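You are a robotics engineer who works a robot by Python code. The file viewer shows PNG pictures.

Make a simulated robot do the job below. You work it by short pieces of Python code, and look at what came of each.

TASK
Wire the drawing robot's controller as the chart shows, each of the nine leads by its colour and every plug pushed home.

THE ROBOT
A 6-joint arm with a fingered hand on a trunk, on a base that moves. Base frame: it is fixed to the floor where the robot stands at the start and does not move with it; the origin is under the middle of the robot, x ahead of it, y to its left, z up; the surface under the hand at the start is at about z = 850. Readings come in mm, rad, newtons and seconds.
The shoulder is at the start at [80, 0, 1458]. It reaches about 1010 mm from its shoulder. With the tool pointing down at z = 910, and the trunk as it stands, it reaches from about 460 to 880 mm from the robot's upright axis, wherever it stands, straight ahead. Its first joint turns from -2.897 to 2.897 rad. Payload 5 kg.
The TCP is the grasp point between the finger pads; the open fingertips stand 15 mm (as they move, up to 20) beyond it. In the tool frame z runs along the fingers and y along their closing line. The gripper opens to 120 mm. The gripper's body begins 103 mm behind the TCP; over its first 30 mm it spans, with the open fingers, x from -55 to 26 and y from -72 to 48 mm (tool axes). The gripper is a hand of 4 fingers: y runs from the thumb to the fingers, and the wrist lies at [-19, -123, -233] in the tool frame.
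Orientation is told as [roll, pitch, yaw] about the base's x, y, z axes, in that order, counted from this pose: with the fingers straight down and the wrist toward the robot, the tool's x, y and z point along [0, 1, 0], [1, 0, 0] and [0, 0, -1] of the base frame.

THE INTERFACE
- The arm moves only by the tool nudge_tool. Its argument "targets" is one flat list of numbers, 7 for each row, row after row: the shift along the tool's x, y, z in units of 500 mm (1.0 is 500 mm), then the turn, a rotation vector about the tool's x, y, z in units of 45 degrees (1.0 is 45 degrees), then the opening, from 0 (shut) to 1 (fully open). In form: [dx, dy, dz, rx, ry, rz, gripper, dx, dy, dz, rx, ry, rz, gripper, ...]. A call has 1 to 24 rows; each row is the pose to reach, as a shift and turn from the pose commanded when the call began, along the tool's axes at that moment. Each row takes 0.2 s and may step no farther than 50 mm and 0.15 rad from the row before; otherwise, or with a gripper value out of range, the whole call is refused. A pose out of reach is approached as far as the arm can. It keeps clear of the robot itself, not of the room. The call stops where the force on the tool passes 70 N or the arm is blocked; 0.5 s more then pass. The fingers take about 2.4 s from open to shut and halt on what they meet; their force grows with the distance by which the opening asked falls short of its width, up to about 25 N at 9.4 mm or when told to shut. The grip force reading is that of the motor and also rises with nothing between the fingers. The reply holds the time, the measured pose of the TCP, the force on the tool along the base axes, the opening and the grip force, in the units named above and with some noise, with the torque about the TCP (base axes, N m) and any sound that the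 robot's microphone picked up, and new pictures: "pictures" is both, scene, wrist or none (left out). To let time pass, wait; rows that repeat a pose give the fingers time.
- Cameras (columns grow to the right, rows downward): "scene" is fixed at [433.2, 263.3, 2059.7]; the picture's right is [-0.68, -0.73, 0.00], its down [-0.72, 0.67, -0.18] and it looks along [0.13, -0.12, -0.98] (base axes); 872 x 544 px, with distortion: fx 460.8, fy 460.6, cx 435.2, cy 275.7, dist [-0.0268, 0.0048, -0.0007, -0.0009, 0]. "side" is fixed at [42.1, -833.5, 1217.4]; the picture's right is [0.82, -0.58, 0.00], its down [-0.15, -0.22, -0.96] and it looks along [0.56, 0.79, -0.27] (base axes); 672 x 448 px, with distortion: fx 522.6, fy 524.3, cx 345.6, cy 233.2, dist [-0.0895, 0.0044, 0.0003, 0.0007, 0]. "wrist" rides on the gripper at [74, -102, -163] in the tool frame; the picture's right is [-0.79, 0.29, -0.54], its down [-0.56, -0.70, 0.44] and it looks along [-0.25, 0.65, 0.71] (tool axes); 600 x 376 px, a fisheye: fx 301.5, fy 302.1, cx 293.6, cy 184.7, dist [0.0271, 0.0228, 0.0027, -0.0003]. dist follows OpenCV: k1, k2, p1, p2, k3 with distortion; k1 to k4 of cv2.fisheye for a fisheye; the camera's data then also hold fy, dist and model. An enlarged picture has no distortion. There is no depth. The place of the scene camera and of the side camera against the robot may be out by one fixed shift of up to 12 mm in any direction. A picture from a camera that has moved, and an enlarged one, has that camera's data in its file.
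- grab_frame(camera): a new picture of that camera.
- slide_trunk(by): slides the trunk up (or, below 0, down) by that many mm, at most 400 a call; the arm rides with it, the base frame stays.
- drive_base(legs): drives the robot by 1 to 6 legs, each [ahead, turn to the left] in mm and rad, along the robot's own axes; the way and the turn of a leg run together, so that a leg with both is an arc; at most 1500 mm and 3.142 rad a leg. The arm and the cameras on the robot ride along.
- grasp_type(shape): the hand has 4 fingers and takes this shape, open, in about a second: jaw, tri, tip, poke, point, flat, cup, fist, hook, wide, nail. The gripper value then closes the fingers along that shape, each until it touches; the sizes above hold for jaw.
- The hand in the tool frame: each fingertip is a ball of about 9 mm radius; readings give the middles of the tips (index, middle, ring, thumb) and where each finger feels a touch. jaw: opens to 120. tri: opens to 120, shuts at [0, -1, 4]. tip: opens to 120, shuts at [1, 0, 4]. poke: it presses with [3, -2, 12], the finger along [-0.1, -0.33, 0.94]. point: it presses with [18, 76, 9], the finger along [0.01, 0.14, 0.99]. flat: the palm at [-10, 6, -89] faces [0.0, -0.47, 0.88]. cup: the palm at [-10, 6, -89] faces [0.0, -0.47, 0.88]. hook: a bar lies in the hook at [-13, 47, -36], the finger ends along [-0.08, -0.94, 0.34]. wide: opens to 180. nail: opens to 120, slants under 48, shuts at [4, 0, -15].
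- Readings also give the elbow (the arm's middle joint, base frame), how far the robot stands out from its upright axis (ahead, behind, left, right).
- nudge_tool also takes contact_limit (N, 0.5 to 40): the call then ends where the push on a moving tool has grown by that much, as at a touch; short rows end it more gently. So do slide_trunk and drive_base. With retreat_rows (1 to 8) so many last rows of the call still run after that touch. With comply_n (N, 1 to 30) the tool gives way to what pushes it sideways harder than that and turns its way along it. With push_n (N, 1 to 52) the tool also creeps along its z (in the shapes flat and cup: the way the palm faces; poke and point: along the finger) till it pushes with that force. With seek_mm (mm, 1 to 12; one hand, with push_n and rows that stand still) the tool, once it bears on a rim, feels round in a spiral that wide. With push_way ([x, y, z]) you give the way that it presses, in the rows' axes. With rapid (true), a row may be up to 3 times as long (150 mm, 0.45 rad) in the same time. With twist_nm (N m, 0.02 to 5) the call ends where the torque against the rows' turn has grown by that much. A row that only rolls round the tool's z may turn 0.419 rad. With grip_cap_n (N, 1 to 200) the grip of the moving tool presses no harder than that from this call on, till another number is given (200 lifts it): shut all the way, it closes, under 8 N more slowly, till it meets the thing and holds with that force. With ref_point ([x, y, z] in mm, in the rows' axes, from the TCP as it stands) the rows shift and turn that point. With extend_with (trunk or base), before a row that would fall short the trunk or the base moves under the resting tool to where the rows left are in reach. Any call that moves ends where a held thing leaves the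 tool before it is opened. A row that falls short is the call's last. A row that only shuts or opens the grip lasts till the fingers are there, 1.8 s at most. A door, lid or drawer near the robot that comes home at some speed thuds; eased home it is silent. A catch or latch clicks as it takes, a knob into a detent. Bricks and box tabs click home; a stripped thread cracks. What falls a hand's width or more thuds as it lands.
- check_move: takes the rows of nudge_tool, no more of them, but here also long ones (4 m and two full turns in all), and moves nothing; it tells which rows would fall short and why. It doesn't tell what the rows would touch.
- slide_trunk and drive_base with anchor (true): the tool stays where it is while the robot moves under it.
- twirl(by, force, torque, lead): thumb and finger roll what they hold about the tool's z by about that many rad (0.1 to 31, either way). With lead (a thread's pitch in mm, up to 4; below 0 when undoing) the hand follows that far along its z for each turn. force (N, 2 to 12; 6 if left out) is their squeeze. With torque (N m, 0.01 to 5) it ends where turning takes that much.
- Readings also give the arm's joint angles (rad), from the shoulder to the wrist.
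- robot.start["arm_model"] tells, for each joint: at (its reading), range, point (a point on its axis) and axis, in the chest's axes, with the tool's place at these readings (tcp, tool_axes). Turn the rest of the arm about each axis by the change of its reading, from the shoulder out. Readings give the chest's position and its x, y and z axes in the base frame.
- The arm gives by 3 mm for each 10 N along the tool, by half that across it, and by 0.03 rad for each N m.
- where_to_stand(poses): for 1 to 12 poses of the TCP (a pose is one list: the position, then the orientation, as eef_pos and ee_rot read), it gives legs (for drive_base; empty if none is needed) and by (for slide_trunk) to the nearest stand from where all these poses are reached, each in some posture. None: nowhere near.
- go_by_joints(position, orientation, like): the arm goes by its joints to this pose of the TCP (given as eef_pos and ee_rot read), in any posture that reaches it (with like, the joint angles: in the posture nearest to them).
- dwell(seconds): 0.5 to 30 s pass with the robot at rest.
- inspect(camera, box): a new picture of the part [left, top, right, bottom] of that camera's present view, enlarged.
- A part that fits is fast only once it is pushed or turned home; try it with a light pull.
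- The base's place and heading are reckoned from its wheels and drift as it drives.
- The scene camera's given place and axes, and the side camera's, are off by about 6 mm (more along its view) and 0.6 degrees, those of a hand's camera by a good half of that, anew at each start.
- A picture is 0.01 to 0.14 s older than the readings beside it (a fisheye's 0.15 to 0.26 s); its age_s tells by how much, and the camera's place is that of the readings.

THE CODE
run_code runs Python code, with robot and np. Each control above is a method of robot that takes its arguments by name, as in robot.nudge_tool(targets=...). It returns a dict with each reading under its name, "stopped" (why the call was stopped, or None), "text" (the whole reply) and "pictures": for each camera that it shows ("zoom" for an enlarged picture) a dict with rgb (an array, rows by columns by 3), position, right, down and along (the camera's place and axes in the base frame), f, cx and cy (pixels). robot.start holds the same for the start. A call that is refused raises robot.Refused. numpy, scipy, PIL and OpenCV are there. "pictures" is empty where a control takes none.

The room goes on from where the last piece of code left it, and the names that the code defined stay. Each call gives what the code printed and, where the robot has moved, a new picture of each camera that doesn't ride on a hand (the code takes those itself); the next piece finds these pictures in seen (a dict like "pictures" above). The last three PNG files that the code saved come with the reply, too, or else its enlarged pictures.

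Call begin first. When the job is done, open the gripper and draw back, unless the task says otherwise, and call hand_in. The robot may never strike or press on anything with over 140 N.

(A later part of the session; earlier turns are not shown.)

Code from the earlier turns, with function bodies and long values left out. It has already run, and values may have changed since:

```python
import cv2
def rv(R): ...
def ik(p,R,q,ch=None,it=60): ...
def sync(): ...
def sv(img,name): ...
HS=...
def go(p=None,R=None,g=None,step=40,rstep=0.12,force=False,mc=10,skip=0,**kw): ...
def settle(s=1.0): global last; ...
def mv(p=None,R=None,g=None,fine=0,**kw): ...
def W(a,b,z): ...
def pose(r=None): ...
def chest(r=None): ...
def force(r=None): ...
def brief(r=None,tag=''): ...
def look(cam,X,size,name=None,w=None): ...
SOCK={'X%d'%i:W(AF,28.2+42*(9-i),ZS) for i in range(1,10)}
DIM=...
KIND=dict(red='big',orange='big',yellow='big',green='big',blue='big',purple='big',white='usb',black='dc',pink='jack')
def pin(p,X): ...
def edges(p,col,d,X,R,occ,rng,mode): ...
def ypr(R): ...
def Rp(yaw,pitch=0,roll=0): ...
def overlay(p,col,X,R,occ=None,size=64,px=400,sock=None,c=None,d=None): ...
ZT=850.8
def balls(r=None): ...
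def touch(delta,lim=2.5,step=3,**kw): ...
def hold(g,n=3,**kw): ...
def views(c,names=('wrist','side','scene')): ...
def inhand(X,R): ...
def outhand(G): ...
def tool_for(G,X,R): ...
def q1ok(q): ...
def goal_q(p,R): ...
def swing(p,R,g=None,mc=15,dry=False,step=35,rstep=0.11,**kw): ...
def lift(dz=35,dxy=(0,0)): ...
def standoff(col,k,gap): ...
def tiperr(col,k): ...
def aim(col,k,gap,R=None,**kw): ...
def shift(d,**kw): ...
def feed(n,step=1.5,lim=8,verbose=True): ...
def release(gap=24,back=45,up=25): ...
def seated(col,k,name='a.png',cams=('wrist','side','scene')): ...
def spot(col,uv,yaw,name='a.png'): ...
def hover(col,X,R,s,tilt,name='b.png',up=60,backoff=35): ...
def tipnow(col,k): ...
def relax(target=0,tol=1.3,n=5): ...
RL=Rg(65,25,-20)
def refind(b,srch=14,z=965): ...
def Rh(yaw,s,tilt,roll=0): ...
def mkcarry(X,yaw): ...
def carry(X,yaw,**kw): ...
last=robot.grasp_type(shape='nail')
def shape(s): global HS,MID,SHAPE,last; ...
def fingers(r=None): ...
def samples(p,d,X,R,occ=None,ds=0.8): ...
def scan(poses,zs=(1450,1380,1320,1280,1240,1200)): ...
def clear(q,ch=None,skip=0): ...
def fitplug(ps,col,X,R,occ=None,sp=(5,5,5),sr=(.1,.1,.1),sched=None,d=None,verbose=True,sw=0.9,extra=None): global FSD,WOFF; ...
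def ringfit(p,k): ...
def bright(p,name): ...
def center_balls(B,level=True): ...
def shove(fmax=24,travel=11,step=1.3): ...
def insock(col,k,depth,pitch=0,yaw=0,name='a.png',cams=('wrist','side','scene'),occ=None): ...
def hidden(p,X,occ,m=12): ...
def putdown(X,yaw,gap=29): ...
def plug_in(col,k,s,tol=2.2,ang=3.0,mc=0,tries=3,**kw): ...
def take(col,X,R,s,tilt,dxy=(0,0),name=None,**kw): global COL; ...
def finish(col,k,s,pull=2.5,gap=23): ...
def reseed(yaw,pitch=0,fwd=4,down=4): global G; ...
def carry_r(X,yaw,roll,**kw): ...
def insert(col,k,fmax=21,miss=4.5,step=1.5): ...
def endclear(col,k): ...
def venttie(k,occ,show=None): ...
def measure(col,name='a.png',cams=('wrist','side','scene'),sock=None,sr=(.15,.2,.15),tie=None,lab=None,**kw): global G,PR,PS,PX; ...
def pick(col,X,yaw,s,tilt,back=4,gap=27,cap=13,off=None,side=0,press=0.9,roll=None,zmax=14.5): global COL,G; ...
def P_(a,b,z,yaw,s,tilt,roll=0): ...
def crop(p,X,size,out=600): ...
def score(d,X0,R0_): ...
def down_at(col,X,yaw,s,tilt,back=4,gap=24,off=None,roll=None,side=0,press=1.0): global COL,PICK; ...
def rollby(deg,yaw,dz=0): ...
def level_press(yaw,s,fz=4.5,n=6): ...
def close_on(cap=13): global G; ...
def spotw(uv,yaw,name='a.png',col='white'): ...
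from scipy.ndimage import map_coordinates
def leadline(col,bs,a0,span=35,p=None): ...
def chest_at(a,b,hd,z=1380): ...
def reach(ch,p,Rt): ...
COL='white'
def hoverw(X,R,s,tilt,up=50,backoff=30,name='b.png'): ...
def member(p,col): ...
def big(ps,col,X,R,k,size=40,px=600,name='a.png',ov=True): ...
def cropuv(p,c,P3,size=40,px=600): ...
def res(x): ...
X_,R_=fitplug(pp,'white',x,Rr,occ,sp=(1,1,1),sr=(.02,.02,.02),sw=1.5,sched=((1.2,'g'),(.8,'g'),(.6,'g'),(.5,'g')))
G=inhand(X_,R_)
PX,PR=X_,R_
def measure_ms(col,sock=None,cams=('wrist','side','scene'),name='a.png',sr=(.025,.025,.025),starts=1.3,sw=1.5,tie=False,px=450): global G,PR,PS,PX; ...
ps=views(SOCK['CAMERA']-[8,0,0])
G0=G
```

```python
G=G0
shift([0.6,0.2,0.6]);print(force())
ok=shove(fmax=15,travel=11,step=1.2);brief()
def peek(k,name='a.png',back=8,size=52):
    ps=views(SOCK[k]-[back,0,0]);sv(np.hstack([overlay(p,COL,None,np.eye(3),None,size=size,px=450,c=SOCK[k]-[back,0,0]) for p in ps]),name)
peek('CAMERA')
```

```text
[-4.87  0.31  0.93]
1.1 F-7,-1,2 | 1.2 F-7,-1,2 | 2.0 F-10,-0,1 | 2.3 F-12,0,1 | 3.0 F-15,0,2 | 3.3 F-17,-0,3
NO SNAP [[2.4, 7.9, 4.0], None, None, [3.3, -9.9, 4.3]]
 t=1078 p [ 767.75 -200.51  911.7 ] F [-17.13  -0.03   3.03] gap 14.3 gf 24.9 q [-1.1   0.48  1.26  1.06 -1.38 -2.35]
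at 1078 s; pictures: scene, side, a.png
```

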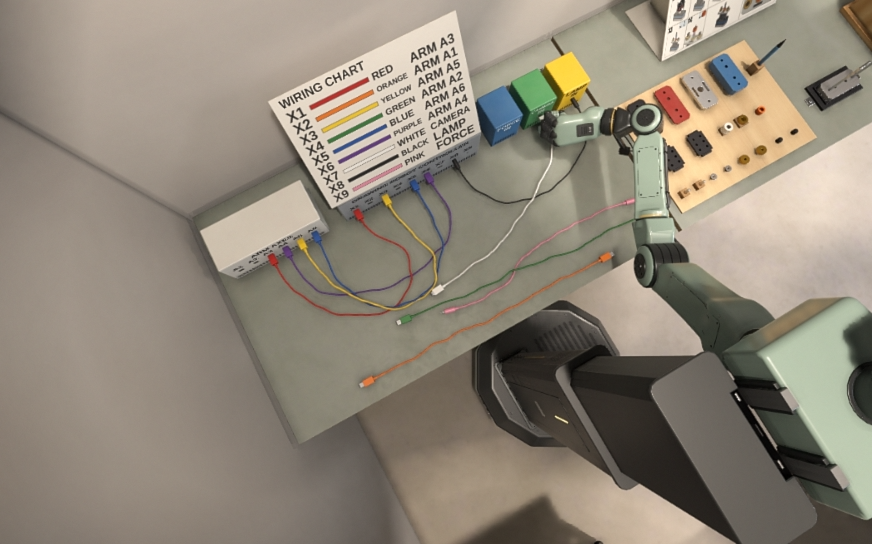

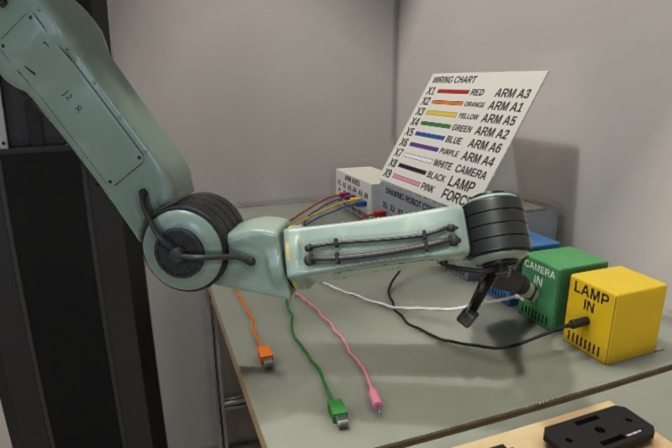

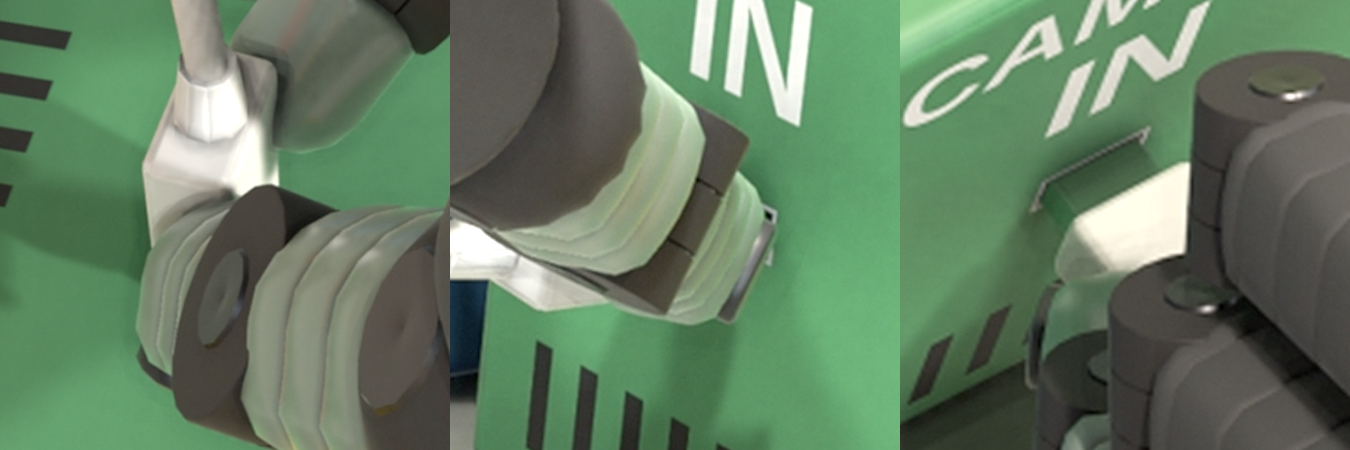

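```python
sync();go(pose()[0]+[-14,0,0],step=3,force=True);settle(.7);brief();print(last.get('touch'))
G=G0;X1,R1=outhand(G)
R1=R1@Rp(0,-5,0);G=inhand(X1+[-1.5,0,0],R1)
measure_ms('white','CAMERA',sr=(.05,.1,.05),starts=1.5)
```

```text
>> stopped in row 5: the held thing left the tool; the commanded pose is now the measured one
 t=1081 p [ 761.93 -200.87  909.6 ] F [-0.08 -0.01 -0.38] gap 0.0 gf 25.1 q [-1.09  0.46  1.3   1.07 -1.39 -2.35] 
None
fit white [ 767.92 -200.4   898.46] [ 0.18 -3.71  0.72] score 33 woff [0.28 0.26 3.38] moved [ 1.48 -1.19 -2.41] [-1.41 -1.46  0.25] pinch [-3.94  0.37  7.51]
  TIP-SOCKET [-0.43 -1.42 -3.92] ypr [ 0.18 -3.71  0.72]
at 1081 s; pictures: scene, side, a.png
```

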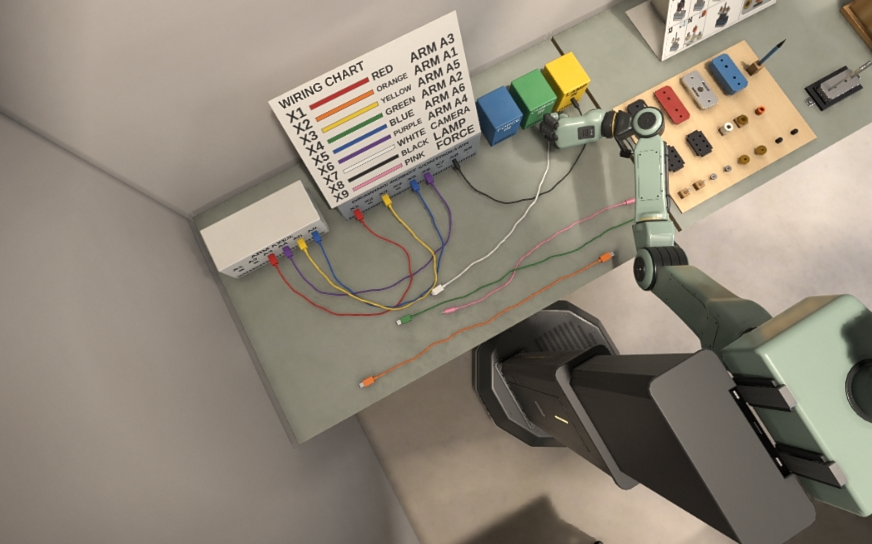

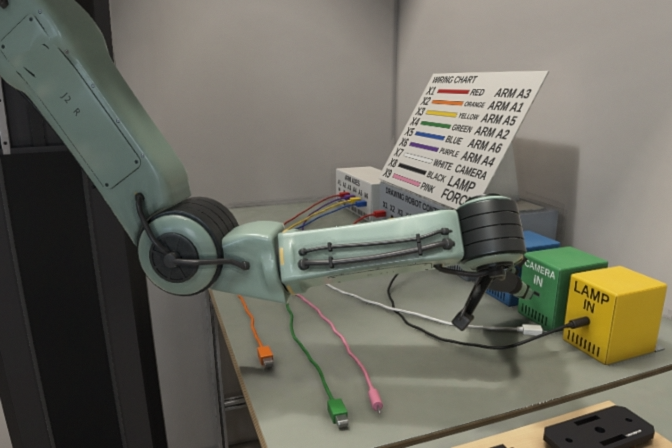

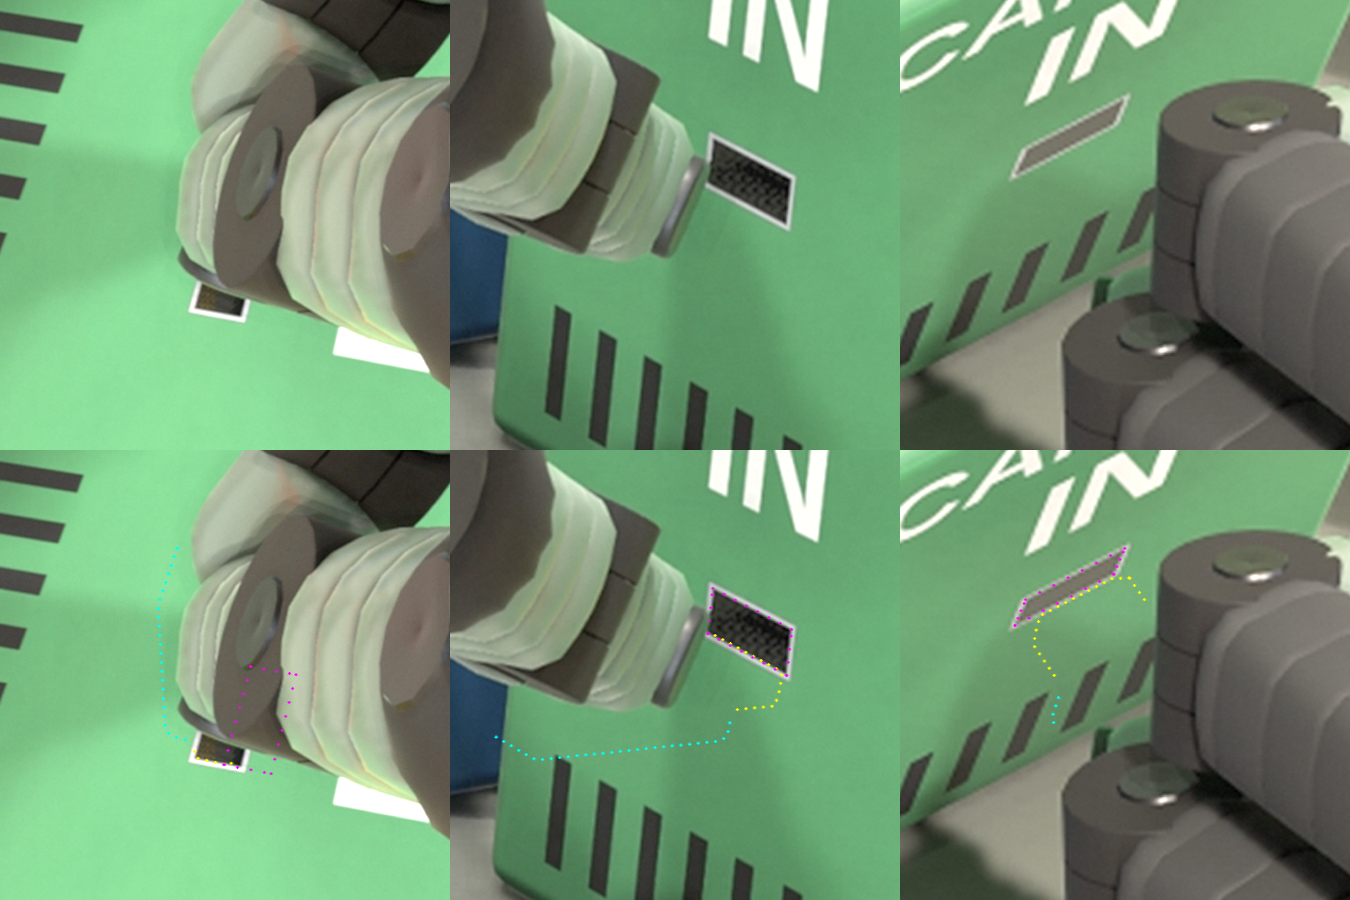

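```python
p,Rt=pose();mv(p+[-40,0,30],Rt,29/120,mc=0);swing(W(640,-120,990),RL,29/120);settle(.6)
look('scene',W(720,-230,855),200,'a.png');look('side',W(740,-240,860),110,'b.png');
```

```text
swing 22 ((57.4, 'small', 1), 1, 0) to q [-1.38 -0.    2.2   0.14 -1.13  0.34]
at 1087 s; pictures: scene, side, a.png, b.png
```

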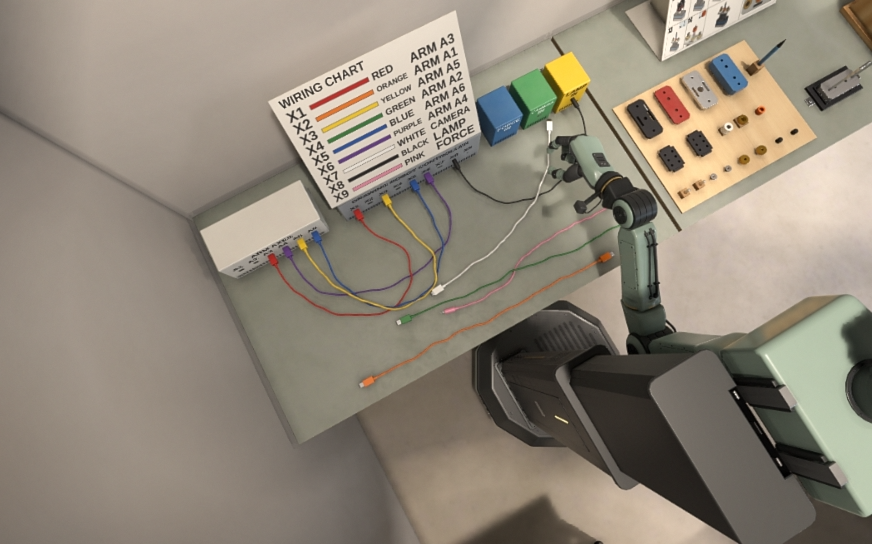

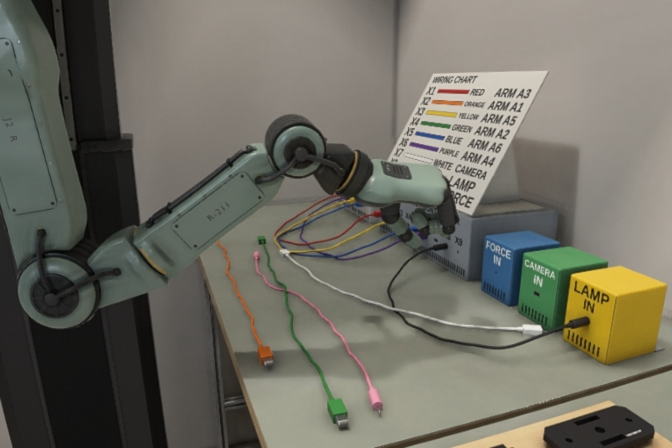

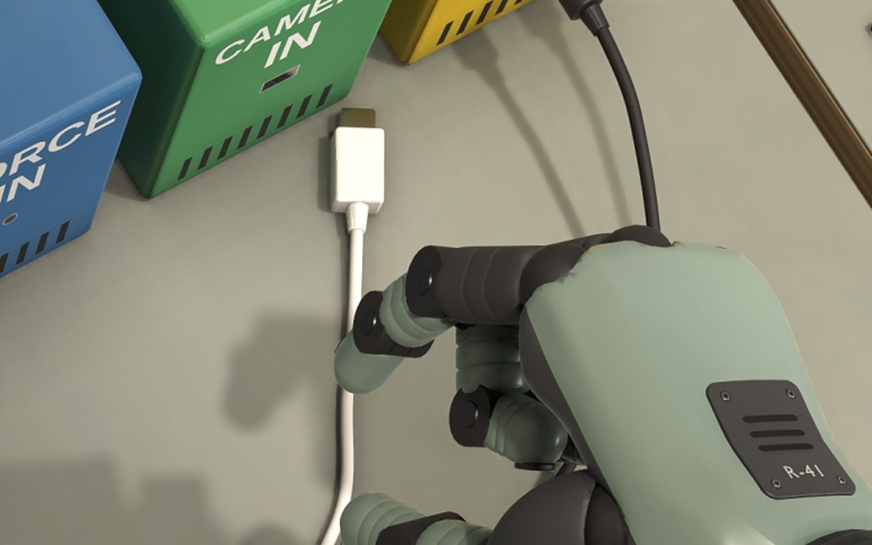

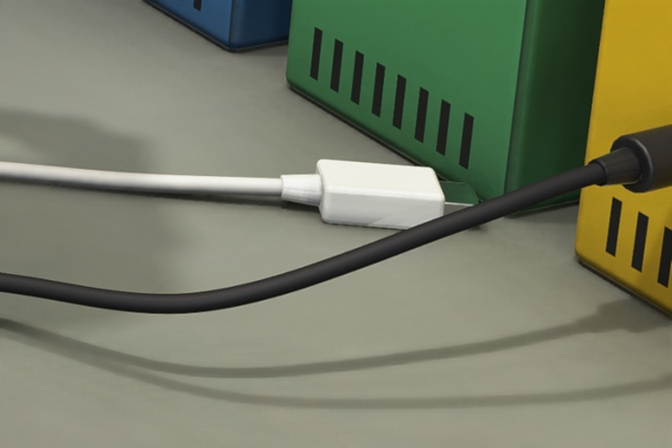

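```python
X,R=spotw((549,126),-28)
def leadpts(col,P0,heading,half=50,n=6,span=14):
    "centre line of a lead lying on the table near P0"
    p=look('scene',W(P0[0],P0[1],ZT),2*half+70);m=member(p,col);h=Rp(heading)[:,0];s=Rp(heading)[:,1];o=[]
    for t in np.linspace(-half,half,n):
        A=np.arange(-span,span,.25);Q=W(P0[0],P0[1],ZT+2)+h*t+s*A[:,None];u=pin(p,Q);v=map_coordinates(m,[u[:,1],u[:,0]],order=1)
        o.append(np.r_[(Q[:,:2]*v[:,None]).sum(0)/max(v.sum(),1e-6),v.sum()*.25])
    return np.array(o),p
swing(W(650,-20,1000),RL,29/120);settle(.6)
o,p=leadpts('black',(615,-170),-72,half=90,n=10,span=35);print(o)
sv(p['rgb'],'b.png')
Xs=np.c_[o[:,:2],np.full(len(o),ZT+2)];q=look('side',Xs[5],200);im=np.array(q['rgb']).copy()
for u in pin(q,Xs): cv2.circle(im,(int(u[0]),int(u[1])),3,(255,0,255),-1)
sv(im,'c.png')
```

```text
fit white [ 765.63 -226.4   856.  ] ypr [-31.51  -0.26  -0.03] n [114] mad 0.04 sd [0.12 0.1  0.05] [0.5 0.5 0.3] woff [0. 0. 0.] 
swing 3 ((105.4, 'chart', 1), 1, 0) to q [-1.68  0.02  2.2  -0.14 -1.16  0.6 ]
[[ 607.25  -77.89   25.45]
 [ 613.12  -97.01   28.13]
 [ 608.87 -119.42   34.33]
 [ 577.54 -150.63   10.97]
 [ 583.95 -169.58   11.44]
 [ 627.19 -176.56   42.06]
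 [ 635.51 -194.88   23.96]
 [ 630.36 -217.58    5.04]
 [ 639.25 -235.72    4.04]
 [ 649.56 -253.4     3.65]]
at 1089 s; pictures: scene, side, a.png, b.png, c.png
```

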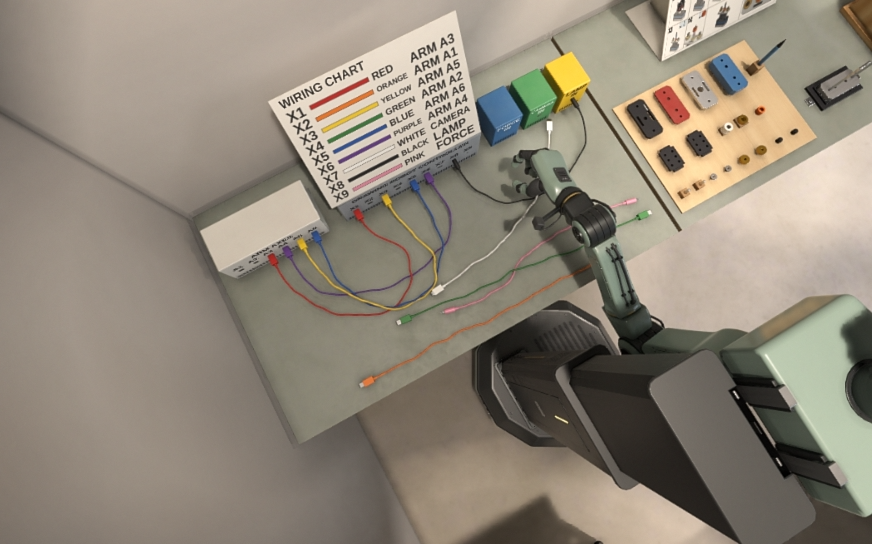

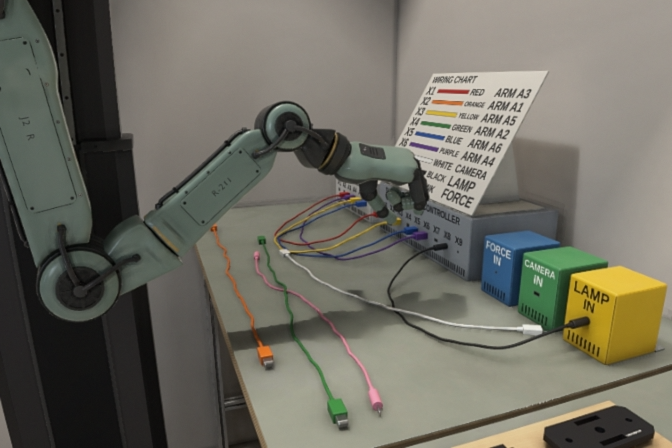

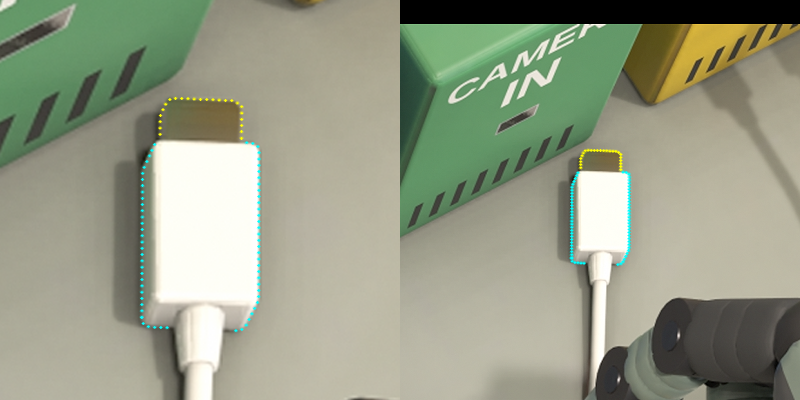

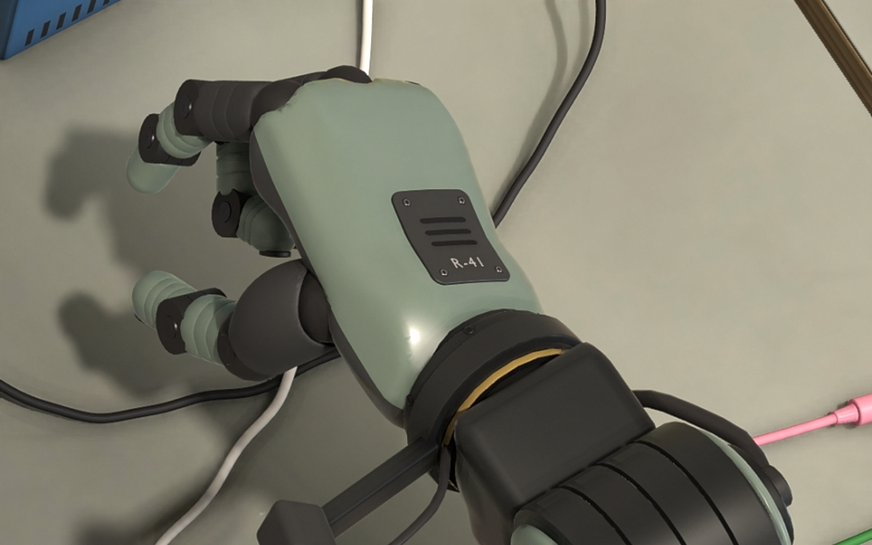

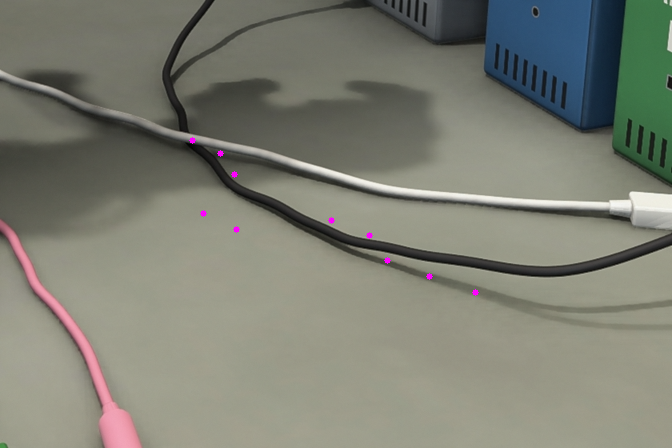

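```python
swing(W(650,130,1000),RL,29/120);settle(.6)
o,p=leadpts('black',(615,-170),-72,half=80,n=9,span=22);print(o);sv(p['rgb'],'b.png')
q=look('side',W(615,-170,855),200);mq=member(q,'black');im=np.array(q['rgb']).copy();BL=[]
for r in o:
    P0=W(r[0],r[1],ZT+2);dv=(p['position']-P0);dv/=dv[2];zs=np.arange(-4,20,.25);u=pin(q,P0+dv*zs[:,None]);L=map_coordinates(q['fl'].mean(-1),[u[:,1],u[:,0]],order=1);w=np.clip(0.17-L,0,1)
    z=(w*zs).sum()/max(w.sum(),1e-6);BL.append(P0+dv*z);uu=pin(q,BL[-1]);cv2.circle(im,(int(uu[0]),int(uu[1])),2,(255,0,255),-1)
BL=np.array(BL);print(BL);sv(im,'c.png')
o2,p2=leadpts('black',(615,10),55,half=60,n=7,span=22);print(o2)
```

```text
Traceback (most recent call last):
  File "code153", line 1, in <module>
    swing(W(650,130,1000),RL,29/120);settle(.6)
    ~~~~~^^^^^^^^^^^^^^^^^^^^^^^^^^^
  File "code35", line 21, in swing
    if not best: raise RuntimeError('no swing; goal q '+str(q1[JI]))
                 ^^^^^^^^^^^^^^^^^^^^^^^^^^^^^^^^^^^^^^^^^^^^^^^^^^^
RuntimeError: no swing; goal q [-2.07  0.13  2.07 -0.51 -1.23  0.93]
at 1089 s; pictures: none, as the robot has not moved
```

```python
swing(W(680,105,1000),RL,29/120);settle(.6)
o,p=leadpts('black',(615,-170),-72,half=80,n=9,span=22);print(o);sv(p['rgb'],'b.png')
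q=look('side',W(615,-170,855),200);mq=member(q,'black');im=np.array(q['rgb']).copy();BL=[]
for r in o:
    P0=W(r[0],r[1],ZT+2);dv=(p['position']-P0);dv/=dv[2];zs=np.arange(-4,20,.25);u=pin(q,P0+dv*zs[:,None]);L=map_coordinates(q['fl'].mean(-1),[u[:,1],u[:,0]],order=1);w=np.clip(0.17-L,0,1)
    z=(w*zs).sum()/max(w.sum(),1e-6);BL.append(P0+dv*z);uu=pin(q,BL[-1]);cv2.circle(im,(int(uu[0]),int(uu[1])),2,(255,0,255),-1)
BL=np.array(BL);print(BL);sv(im,'c.png')
```

```text
swing 4 ((75.8, 'chart', 1), 1, 0) to q [-1.98  0.16  2.03 -0.43 -1.19  0.86]
[[ 608.28  -88.07    3.3 ]
 [ 604.41 -110.35    5.58]
 [ 602.72 -131.93    4.86]
 [ 608.14 -151.2     5.1 ]
 [ 612.7  -170.75    5.05]
 [ 618.17 -190.      5.26]
 [ 625.37 -208.69    6.45]
 [ 635.33 -226.48    6.72]
 [ 645.2  -244.3     6.28]]
[[ 609.    -89.33  849.39]
 [ 604.81 -111.09  850.91]
 [ 603.03 -132.54  851.31]
 [ 608.17 -151.27  852.63]
 [ 612.68 -170.72  852.86]
 [ 617.91 -189.46  853.99]
 [ 624.66 -207.21  855.95]
 [ 633.98 -223.69  858.55]
 [ 643.08 -239.92  861.55]]
at 1090 s; pictures: scene, side, b.png, c.png
```

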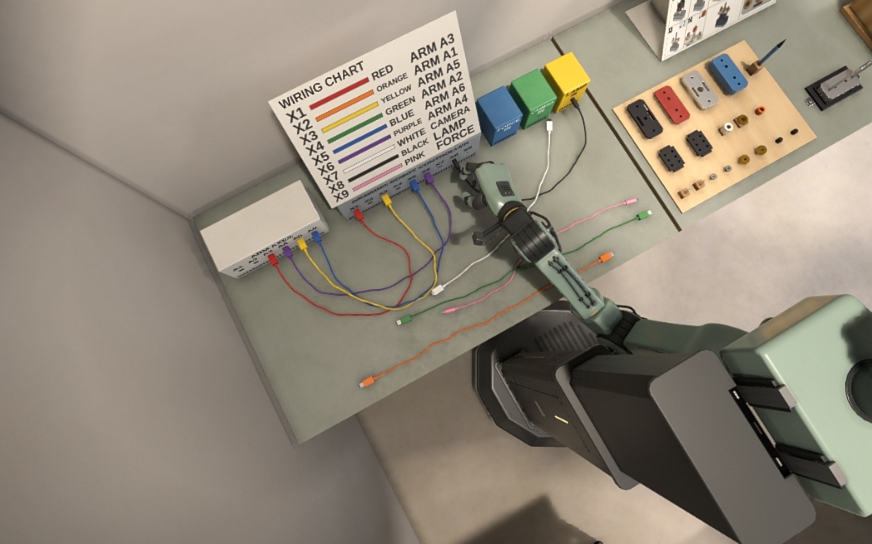

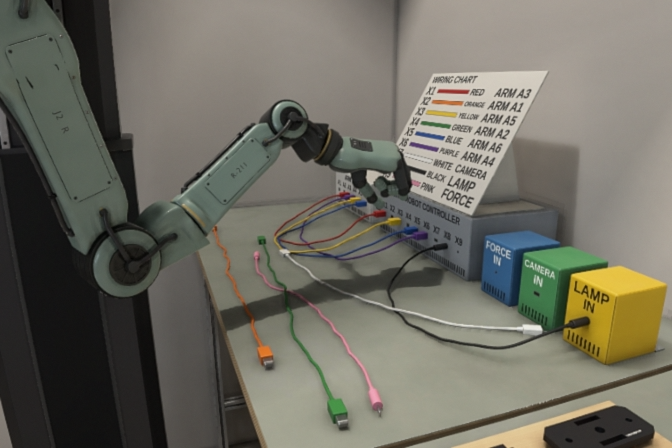

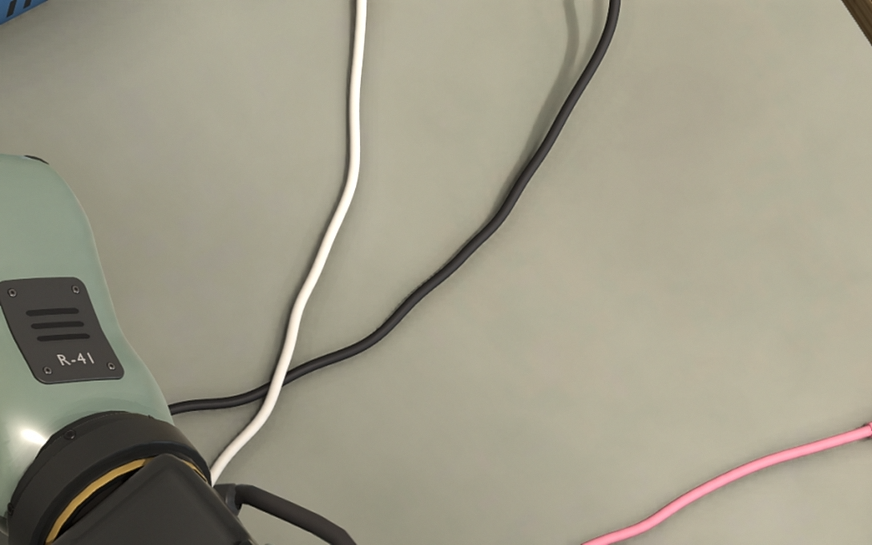

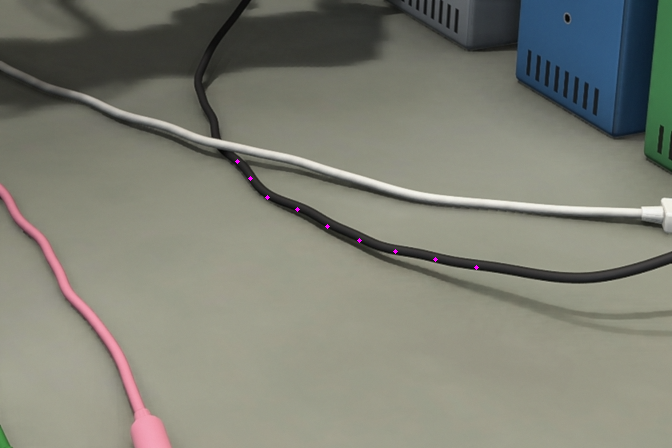

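```python
yw=ypr(R)[0];print(X,yw)
scan([P_(760.5,-223.3,861,yw,-1,55,1.5),P_(613,-172,866,-76,-1,55,1.5)],zs=(1380,))
q,e=ik(*P_(760.5,-223.3,861,yw,-1,55,1.5),goal_q(*P_(760.5,-223.3,861,yw,-1,55,1.5)));cp,cR=chest();pp_,RR_=P_(760.5,-223.3,861,yw,-1,55,1.5);print(((HS[:,:3]@RR_.T+pp_)[:,0]+HS[:,3]).round(0))
X,R=hoverw(X,R,-1,52,up=50,backoff=45)
```

```text
[ 765.63 -226.4   856.  ] -31.511789569490414
1380 [-1.26  0.22  1.53  0.6  -0.77 -1.82](12.3, 'small', 7) [-1.75 -0.03  1.84 -0.84 -1.05 -0.21](24.7, 'table', 15)
[759. 787. 735. 774. 705. 761. 773. 779. 766. 758. 746. 707. 668. 636. 594. 579. 555.]
swing 19 ((37.1, 'small', 1), 1, 0) to q [-1.29  0.17  1.76  0.47 -0.97 -1.64]
 t=1095 p [ 729.74 -199.56  908.9 ] F [-0.15 -0.17  0.21] gap 29.0 gf 0.1 q [-1.29  0.18  1.75  0.46 -0.97 -1.63] 
fit white [ 765.99 -226.18  855.85] ypr [-30.31  -1.15  -2.17] n [59, 105, 28] mad 0.05 sd [0.2  0.2  0.13] [0.5 0.3 0.4] woff [ 1.22 -0.37 -2.41]
at 1095 s; pictures: scene, side, b.png
```

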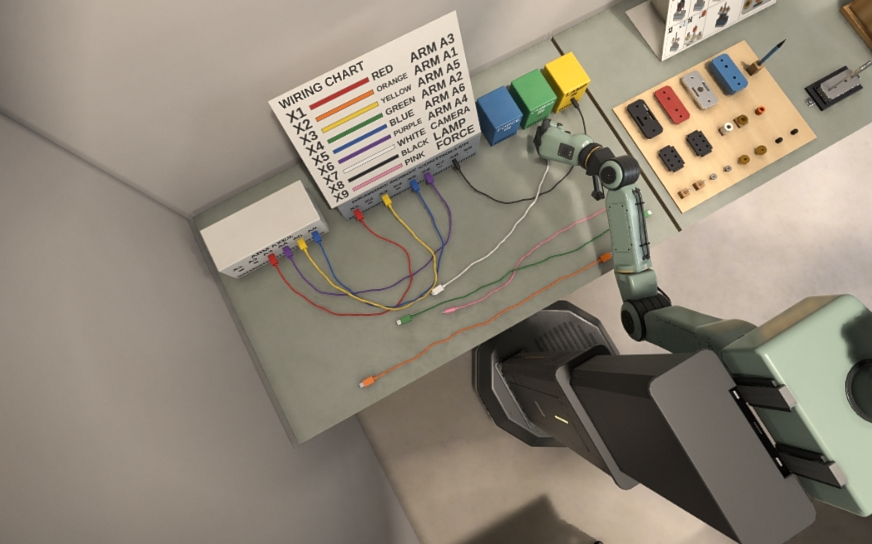

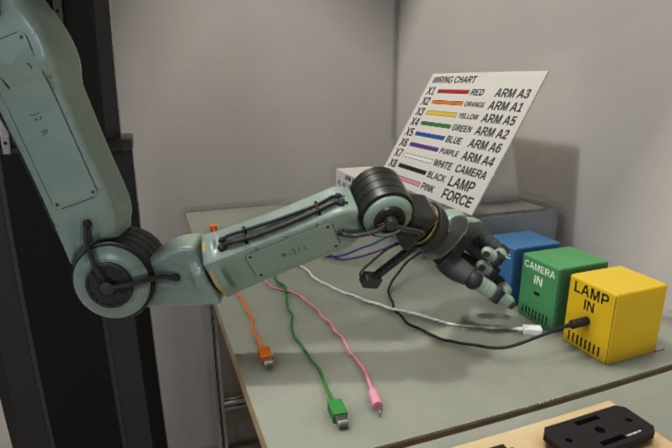

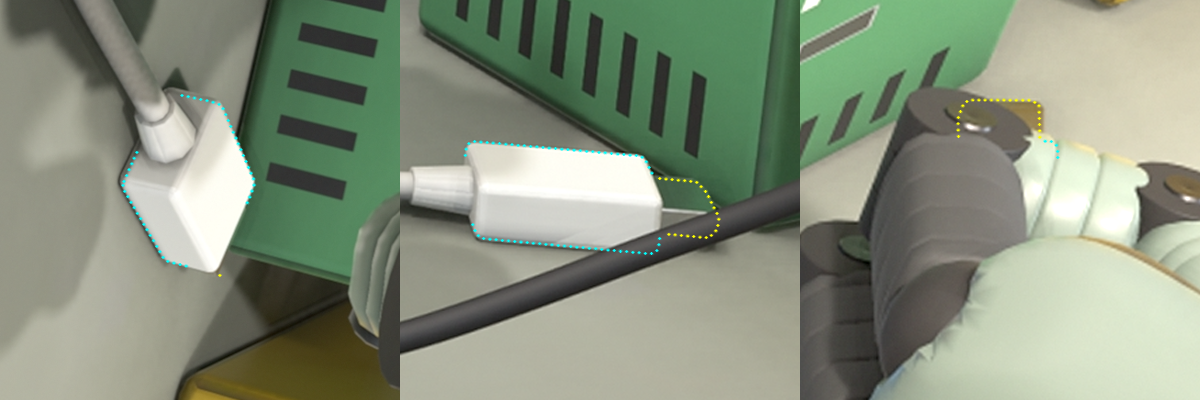

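```python
yw=-31.2
down_at('white',X,yw,-1,55,back=5.5,gap=24,off=[0,0,0],roll=1.5)
level_press(yw,-1,fz=5.5)
close_on(12)
p,Rt=pose();mv(p+[-3,2,11],Rt,step=3,mc=-20);settle(1.0);brief();print(last.get('touch'))
assert last['finger_gap']>5
G=(G[0]+G[1]@np.array([0,0,-1.0]),G[1])
measure_ms('white',cams=('wrist','side'),sr=(.06,.04,.04))
```

```text
>> stopped in row 7: the force on the tool changed by as much as was asked; the commanded pose now lies on the row's line, as far along as the tool got
down [ 773.89 -206.1   857.6 ] [ 748.98 -242.3   858.92] want [ 761.29 -223.33] [0.44 0.16 2.65] [[5.6, 22.9, 15.4], None, None, [3.3, -26.1, 16.5]]
  roll 0 [ 774.17 -206.28  857.66] [ 748.82 -241.94  859.48] [ 0.33 -0.21  2.7 ] [None, None, None, [4.3, -25.9, 14.6]]
  roll -1.5 [ 773.78 -206.06  857.52] [ 748.25 -241.79  859.14] [ 0.2  -0.1   4.94] [[4.4, 23.7, 16.2], None, None, [4.1, -25.3, 15.5]]
shut [ 773.57 -208.44  858.57] [ 755.1  -232.31  861.05] gap 9.5 12.3 [1.03 2.06 6.2 ] [[1.6, 14.5, 8.3], None, None, [-0.2, -5.7, 3.8]]
 t=1108 p [ 756.61 -219.96  871.2 ] F [-0.05 -0.11 -0.1 ] gap 11.3 gf 5.3 q [-1.27  0.22  1.55  0.56 -0.8  -1.8 ] 
[[1.3, 9.7, 4.9], None, None, [0.2, -6.7, 3.8]]
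fit white [ 762.37 -225.2   865.06] [-31.71   0.29  -1.76] score 62 woff [-0.11  0.03 -1.75] moved [-0.23  0.65  2.14] [-1.49 -0.53 -0.41] pinch [-4.57  2.37  2.79]
at 1108 s; pictures: scene, side, a.png
```

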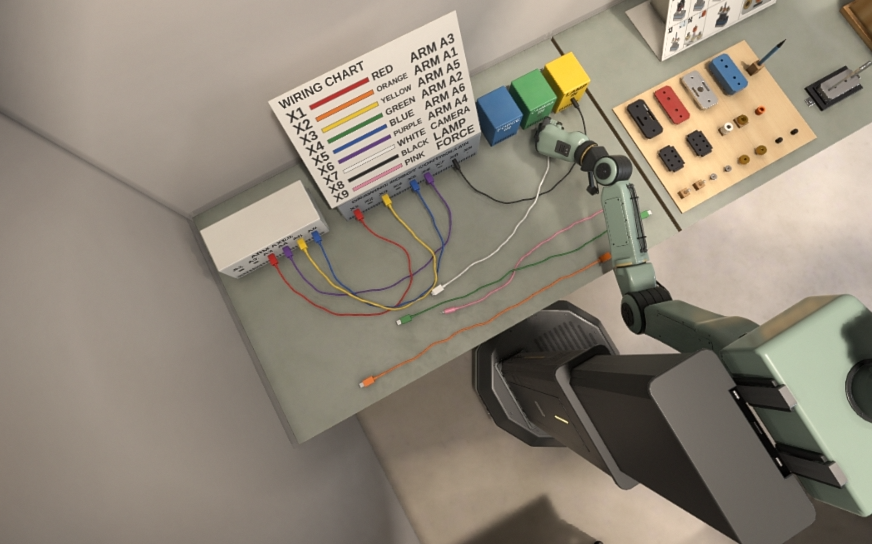

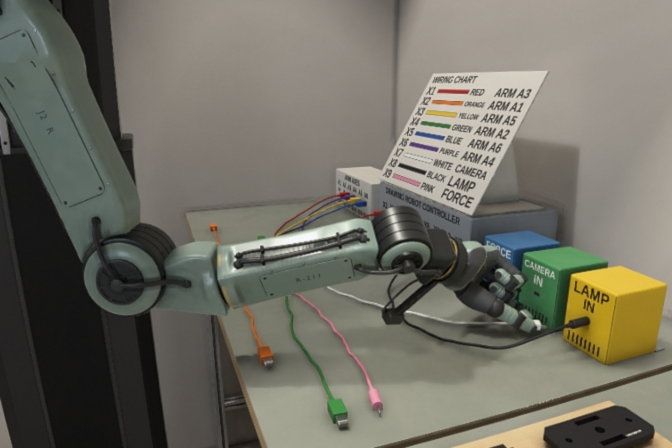

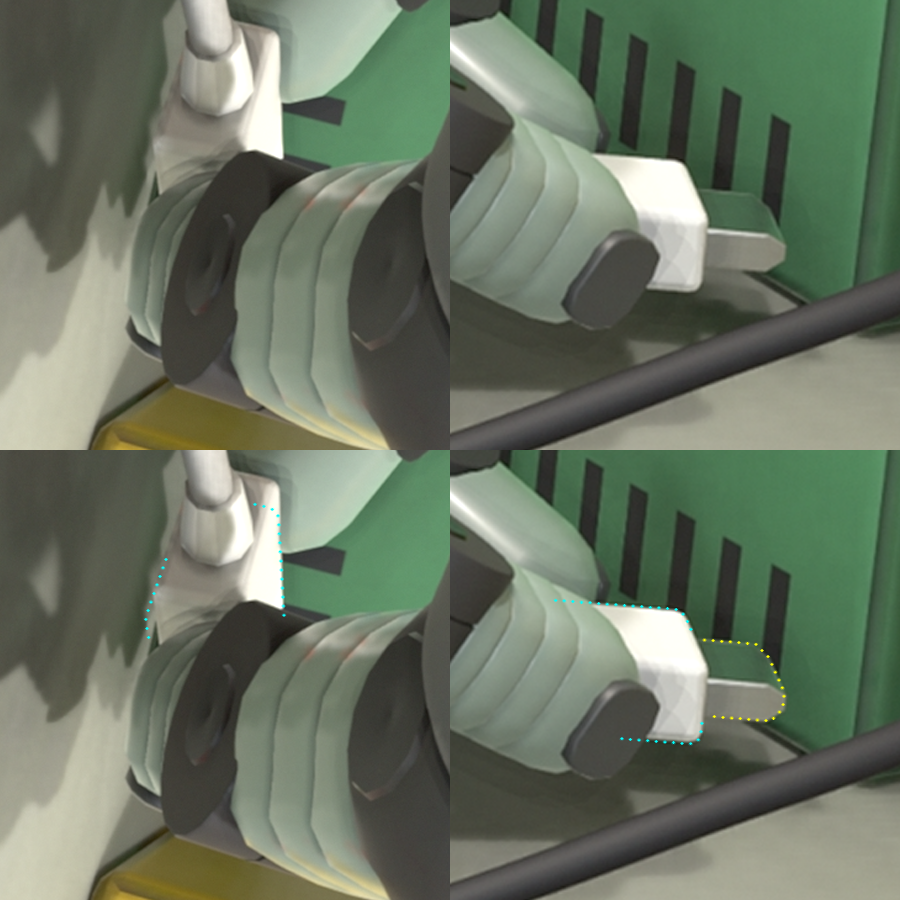

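```python
G=(G[0]+G[1]@np.array([0,2.6,-0.5]),G[1])
carry(W(715,-203,874),-42,mc=-20,step=10);carry(W(655,-185,876),-62,mc=-20,step=10);carry(W(614.5,-177,868),-75.7,mc=-20,step=10)
settle(.7);assert last['finger_gap']>5
G0=G;measure('white',sched=((3,'m'),(2,'m'),(1,'m'),(.6,'g'),(.5,'g')),sr=(.05,.05,.05),name='a.png')
q=look('side',PX,120);im=np.array(q['rgb']).copy()
for u in pin(q,BL): cv2.circle(im,(int(u[0]),int(u[1])),2,(255,0,255),-1)
sv(im,'b.png')
```

```text
t=1110 p [ 708.17 -198.43  879.7 ] F [ 0.1   0.03 -0.3 ] gap 9.8 gf 4.9 q [-1.37  0.07  1.76  0.24 -0.74 -1.41] 
 t=1112 p [ 651.49 -177.51  883.9 ] F [-0.31  0.74  0.9 ] gap 9.8 gf 5.4 q [-1.6  -0.02  1.88 -0.48 -0.84 -0.62] 
 t=1114 p [ 609.96 -170.16  875.4 ] F [ 1.13  0.41 -0.5 ] gap 8.7 gf 5.6 q [-1.74 -0.04  1.87 -0.82 -1.05 -0.24] 
fit white [ 613.18 -179.14  867.59] ypr [-76.85   0.48  -1.41] n [36, 70, 42] mad 0.07 sd [0.17 0.14 0.12] [0.6 0.4 0.7] woff [ 0.55  0.76 -0.25] 
  moved in hand [ 2.16 -0.02 -1.  ] [-1.15 -0.39 -1.14]  pinch at [-5.66 -0.36  4.32]
at 1114 s; pictures: scene, side, a.png, b.png
```

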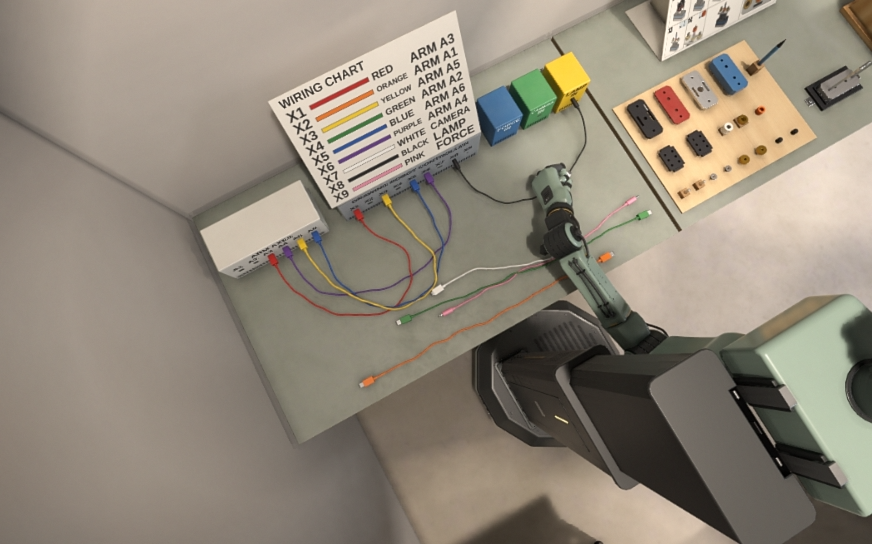

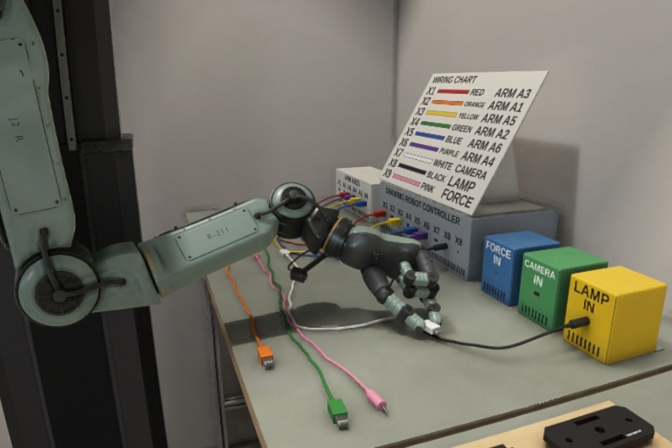

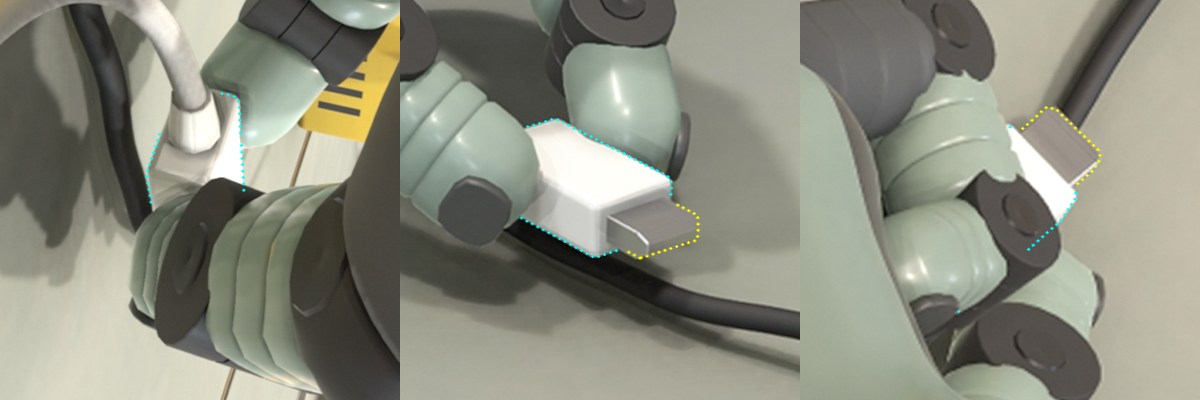

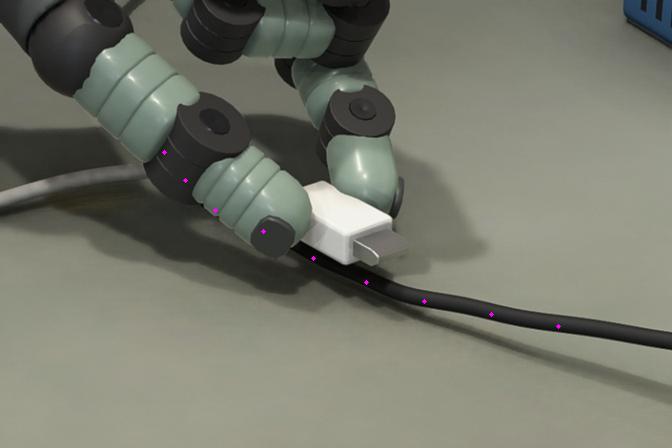

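```python
def deepen(col,Xs,yaw,cap=4,fmax=9,n=9):
    mv(*tool_for(G,W(Xs[0],Xs[1],ZT+4+5.2+3),Rp(yaw,0,ypr(outhand(G)[1])[2]*0.5)),step=3,mc=-20,fine=2)
    print('above',outhand(G)[0]);touch([0,0,-6],1.2,step=1.5);print('on lead',outhand(G)[0],force())
    hold(0,4,grip_cap_n=cap)
    for i in range(n):
        shift([0,0,-1.0]);b=balls();f=force();print('  z %.1f %.1f'%(b[0][2]-ZT,b[1][2]-ZT),f,'gf',last['gripper_force'],'gap',last['finger_gap'],last.get('touch'))
        if f[2]>fmax or last['stopped'] or (b[0][2]+b[1][2])/2<ZT+9.3: break
deepen('white',(614.7,-177.5),-75.7)
ps=views(outhand(G)[0]);sv(np.hstack([overlay(p,'white',*outhand(G),None,px=500,size=60) for p in ps]),'a.png')
```

```text
above [ 614.38 -177.69  863.73]
  >> stopped in row 4: the force on the tool changed by as much as was asked; the commanded pose now lies on the row's line, as far along as the tool got
on lead [ 615.06 -177.51  859.33] [ 0.19 -0.67 -0.5 ]
  z 10.9 13.4 [ 0.48 -0.09  0.25] gf 3.2 gap 8.1 [[1.6, 9.9, 6.1], None, None, [0.7, -6.7, 3.5]]
  z 10.6 13.1 [ 0.5  -0.05  0.83] gf 3.7 gap 7.9 [[1.3, 9.5, 5.3], None, None, [0.0, -6.1, 4.1]]
  z 9.2 11.7 [-0.51  0.42  1.72] gf 3.3 gap 7.9 [[1.1, 9.4, 7.2], None, None, [0.4, -7.8, 3.7]]
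  z 8.6 10.8 [-1.    1.04  2.89] gf 3.8 gap 8.7 [[1.1, 9.1, 6.0], None, None, [-0.8, -7.5, 3.6]]
  z 8.3 11.3 [-0.27  0.76  4.77] gf 3.9 gap 8.5 [[2.7, 12.2, 8.0], None, None, [-0.6, -7.0, 4.3]]
  z 8.7 11.7 [ 0.87 -1.7   6.7 ] gf 4.3 gap 8.4 [[2.7, 13.9, 10.1], None, None, [-1.1, -7.4, 4.1]]
  z 8.7 11.7 [-0.17  0.02  6.73] gf 3.8 gap 8.4 [[2.3, 14.2, 10.6], None, None, [-0.8, -7.2, 4.0]]
  z 8.8 11.6 [-0.75  0.2   8.73] gf 3.6 gap 8.4 [[3.1, 13.5, 10.9], None, None, [-1.3, -7.4, 3.8]]
  z 8.8 11.6 [0.02 0.05 9.24] gf 4.2 gap 8.4 [[3.0, 13.8, 11.7], None, None, [-1.2, -6.5, 3.1]]
at 1126 s; pictures: scene, side, a.png
```

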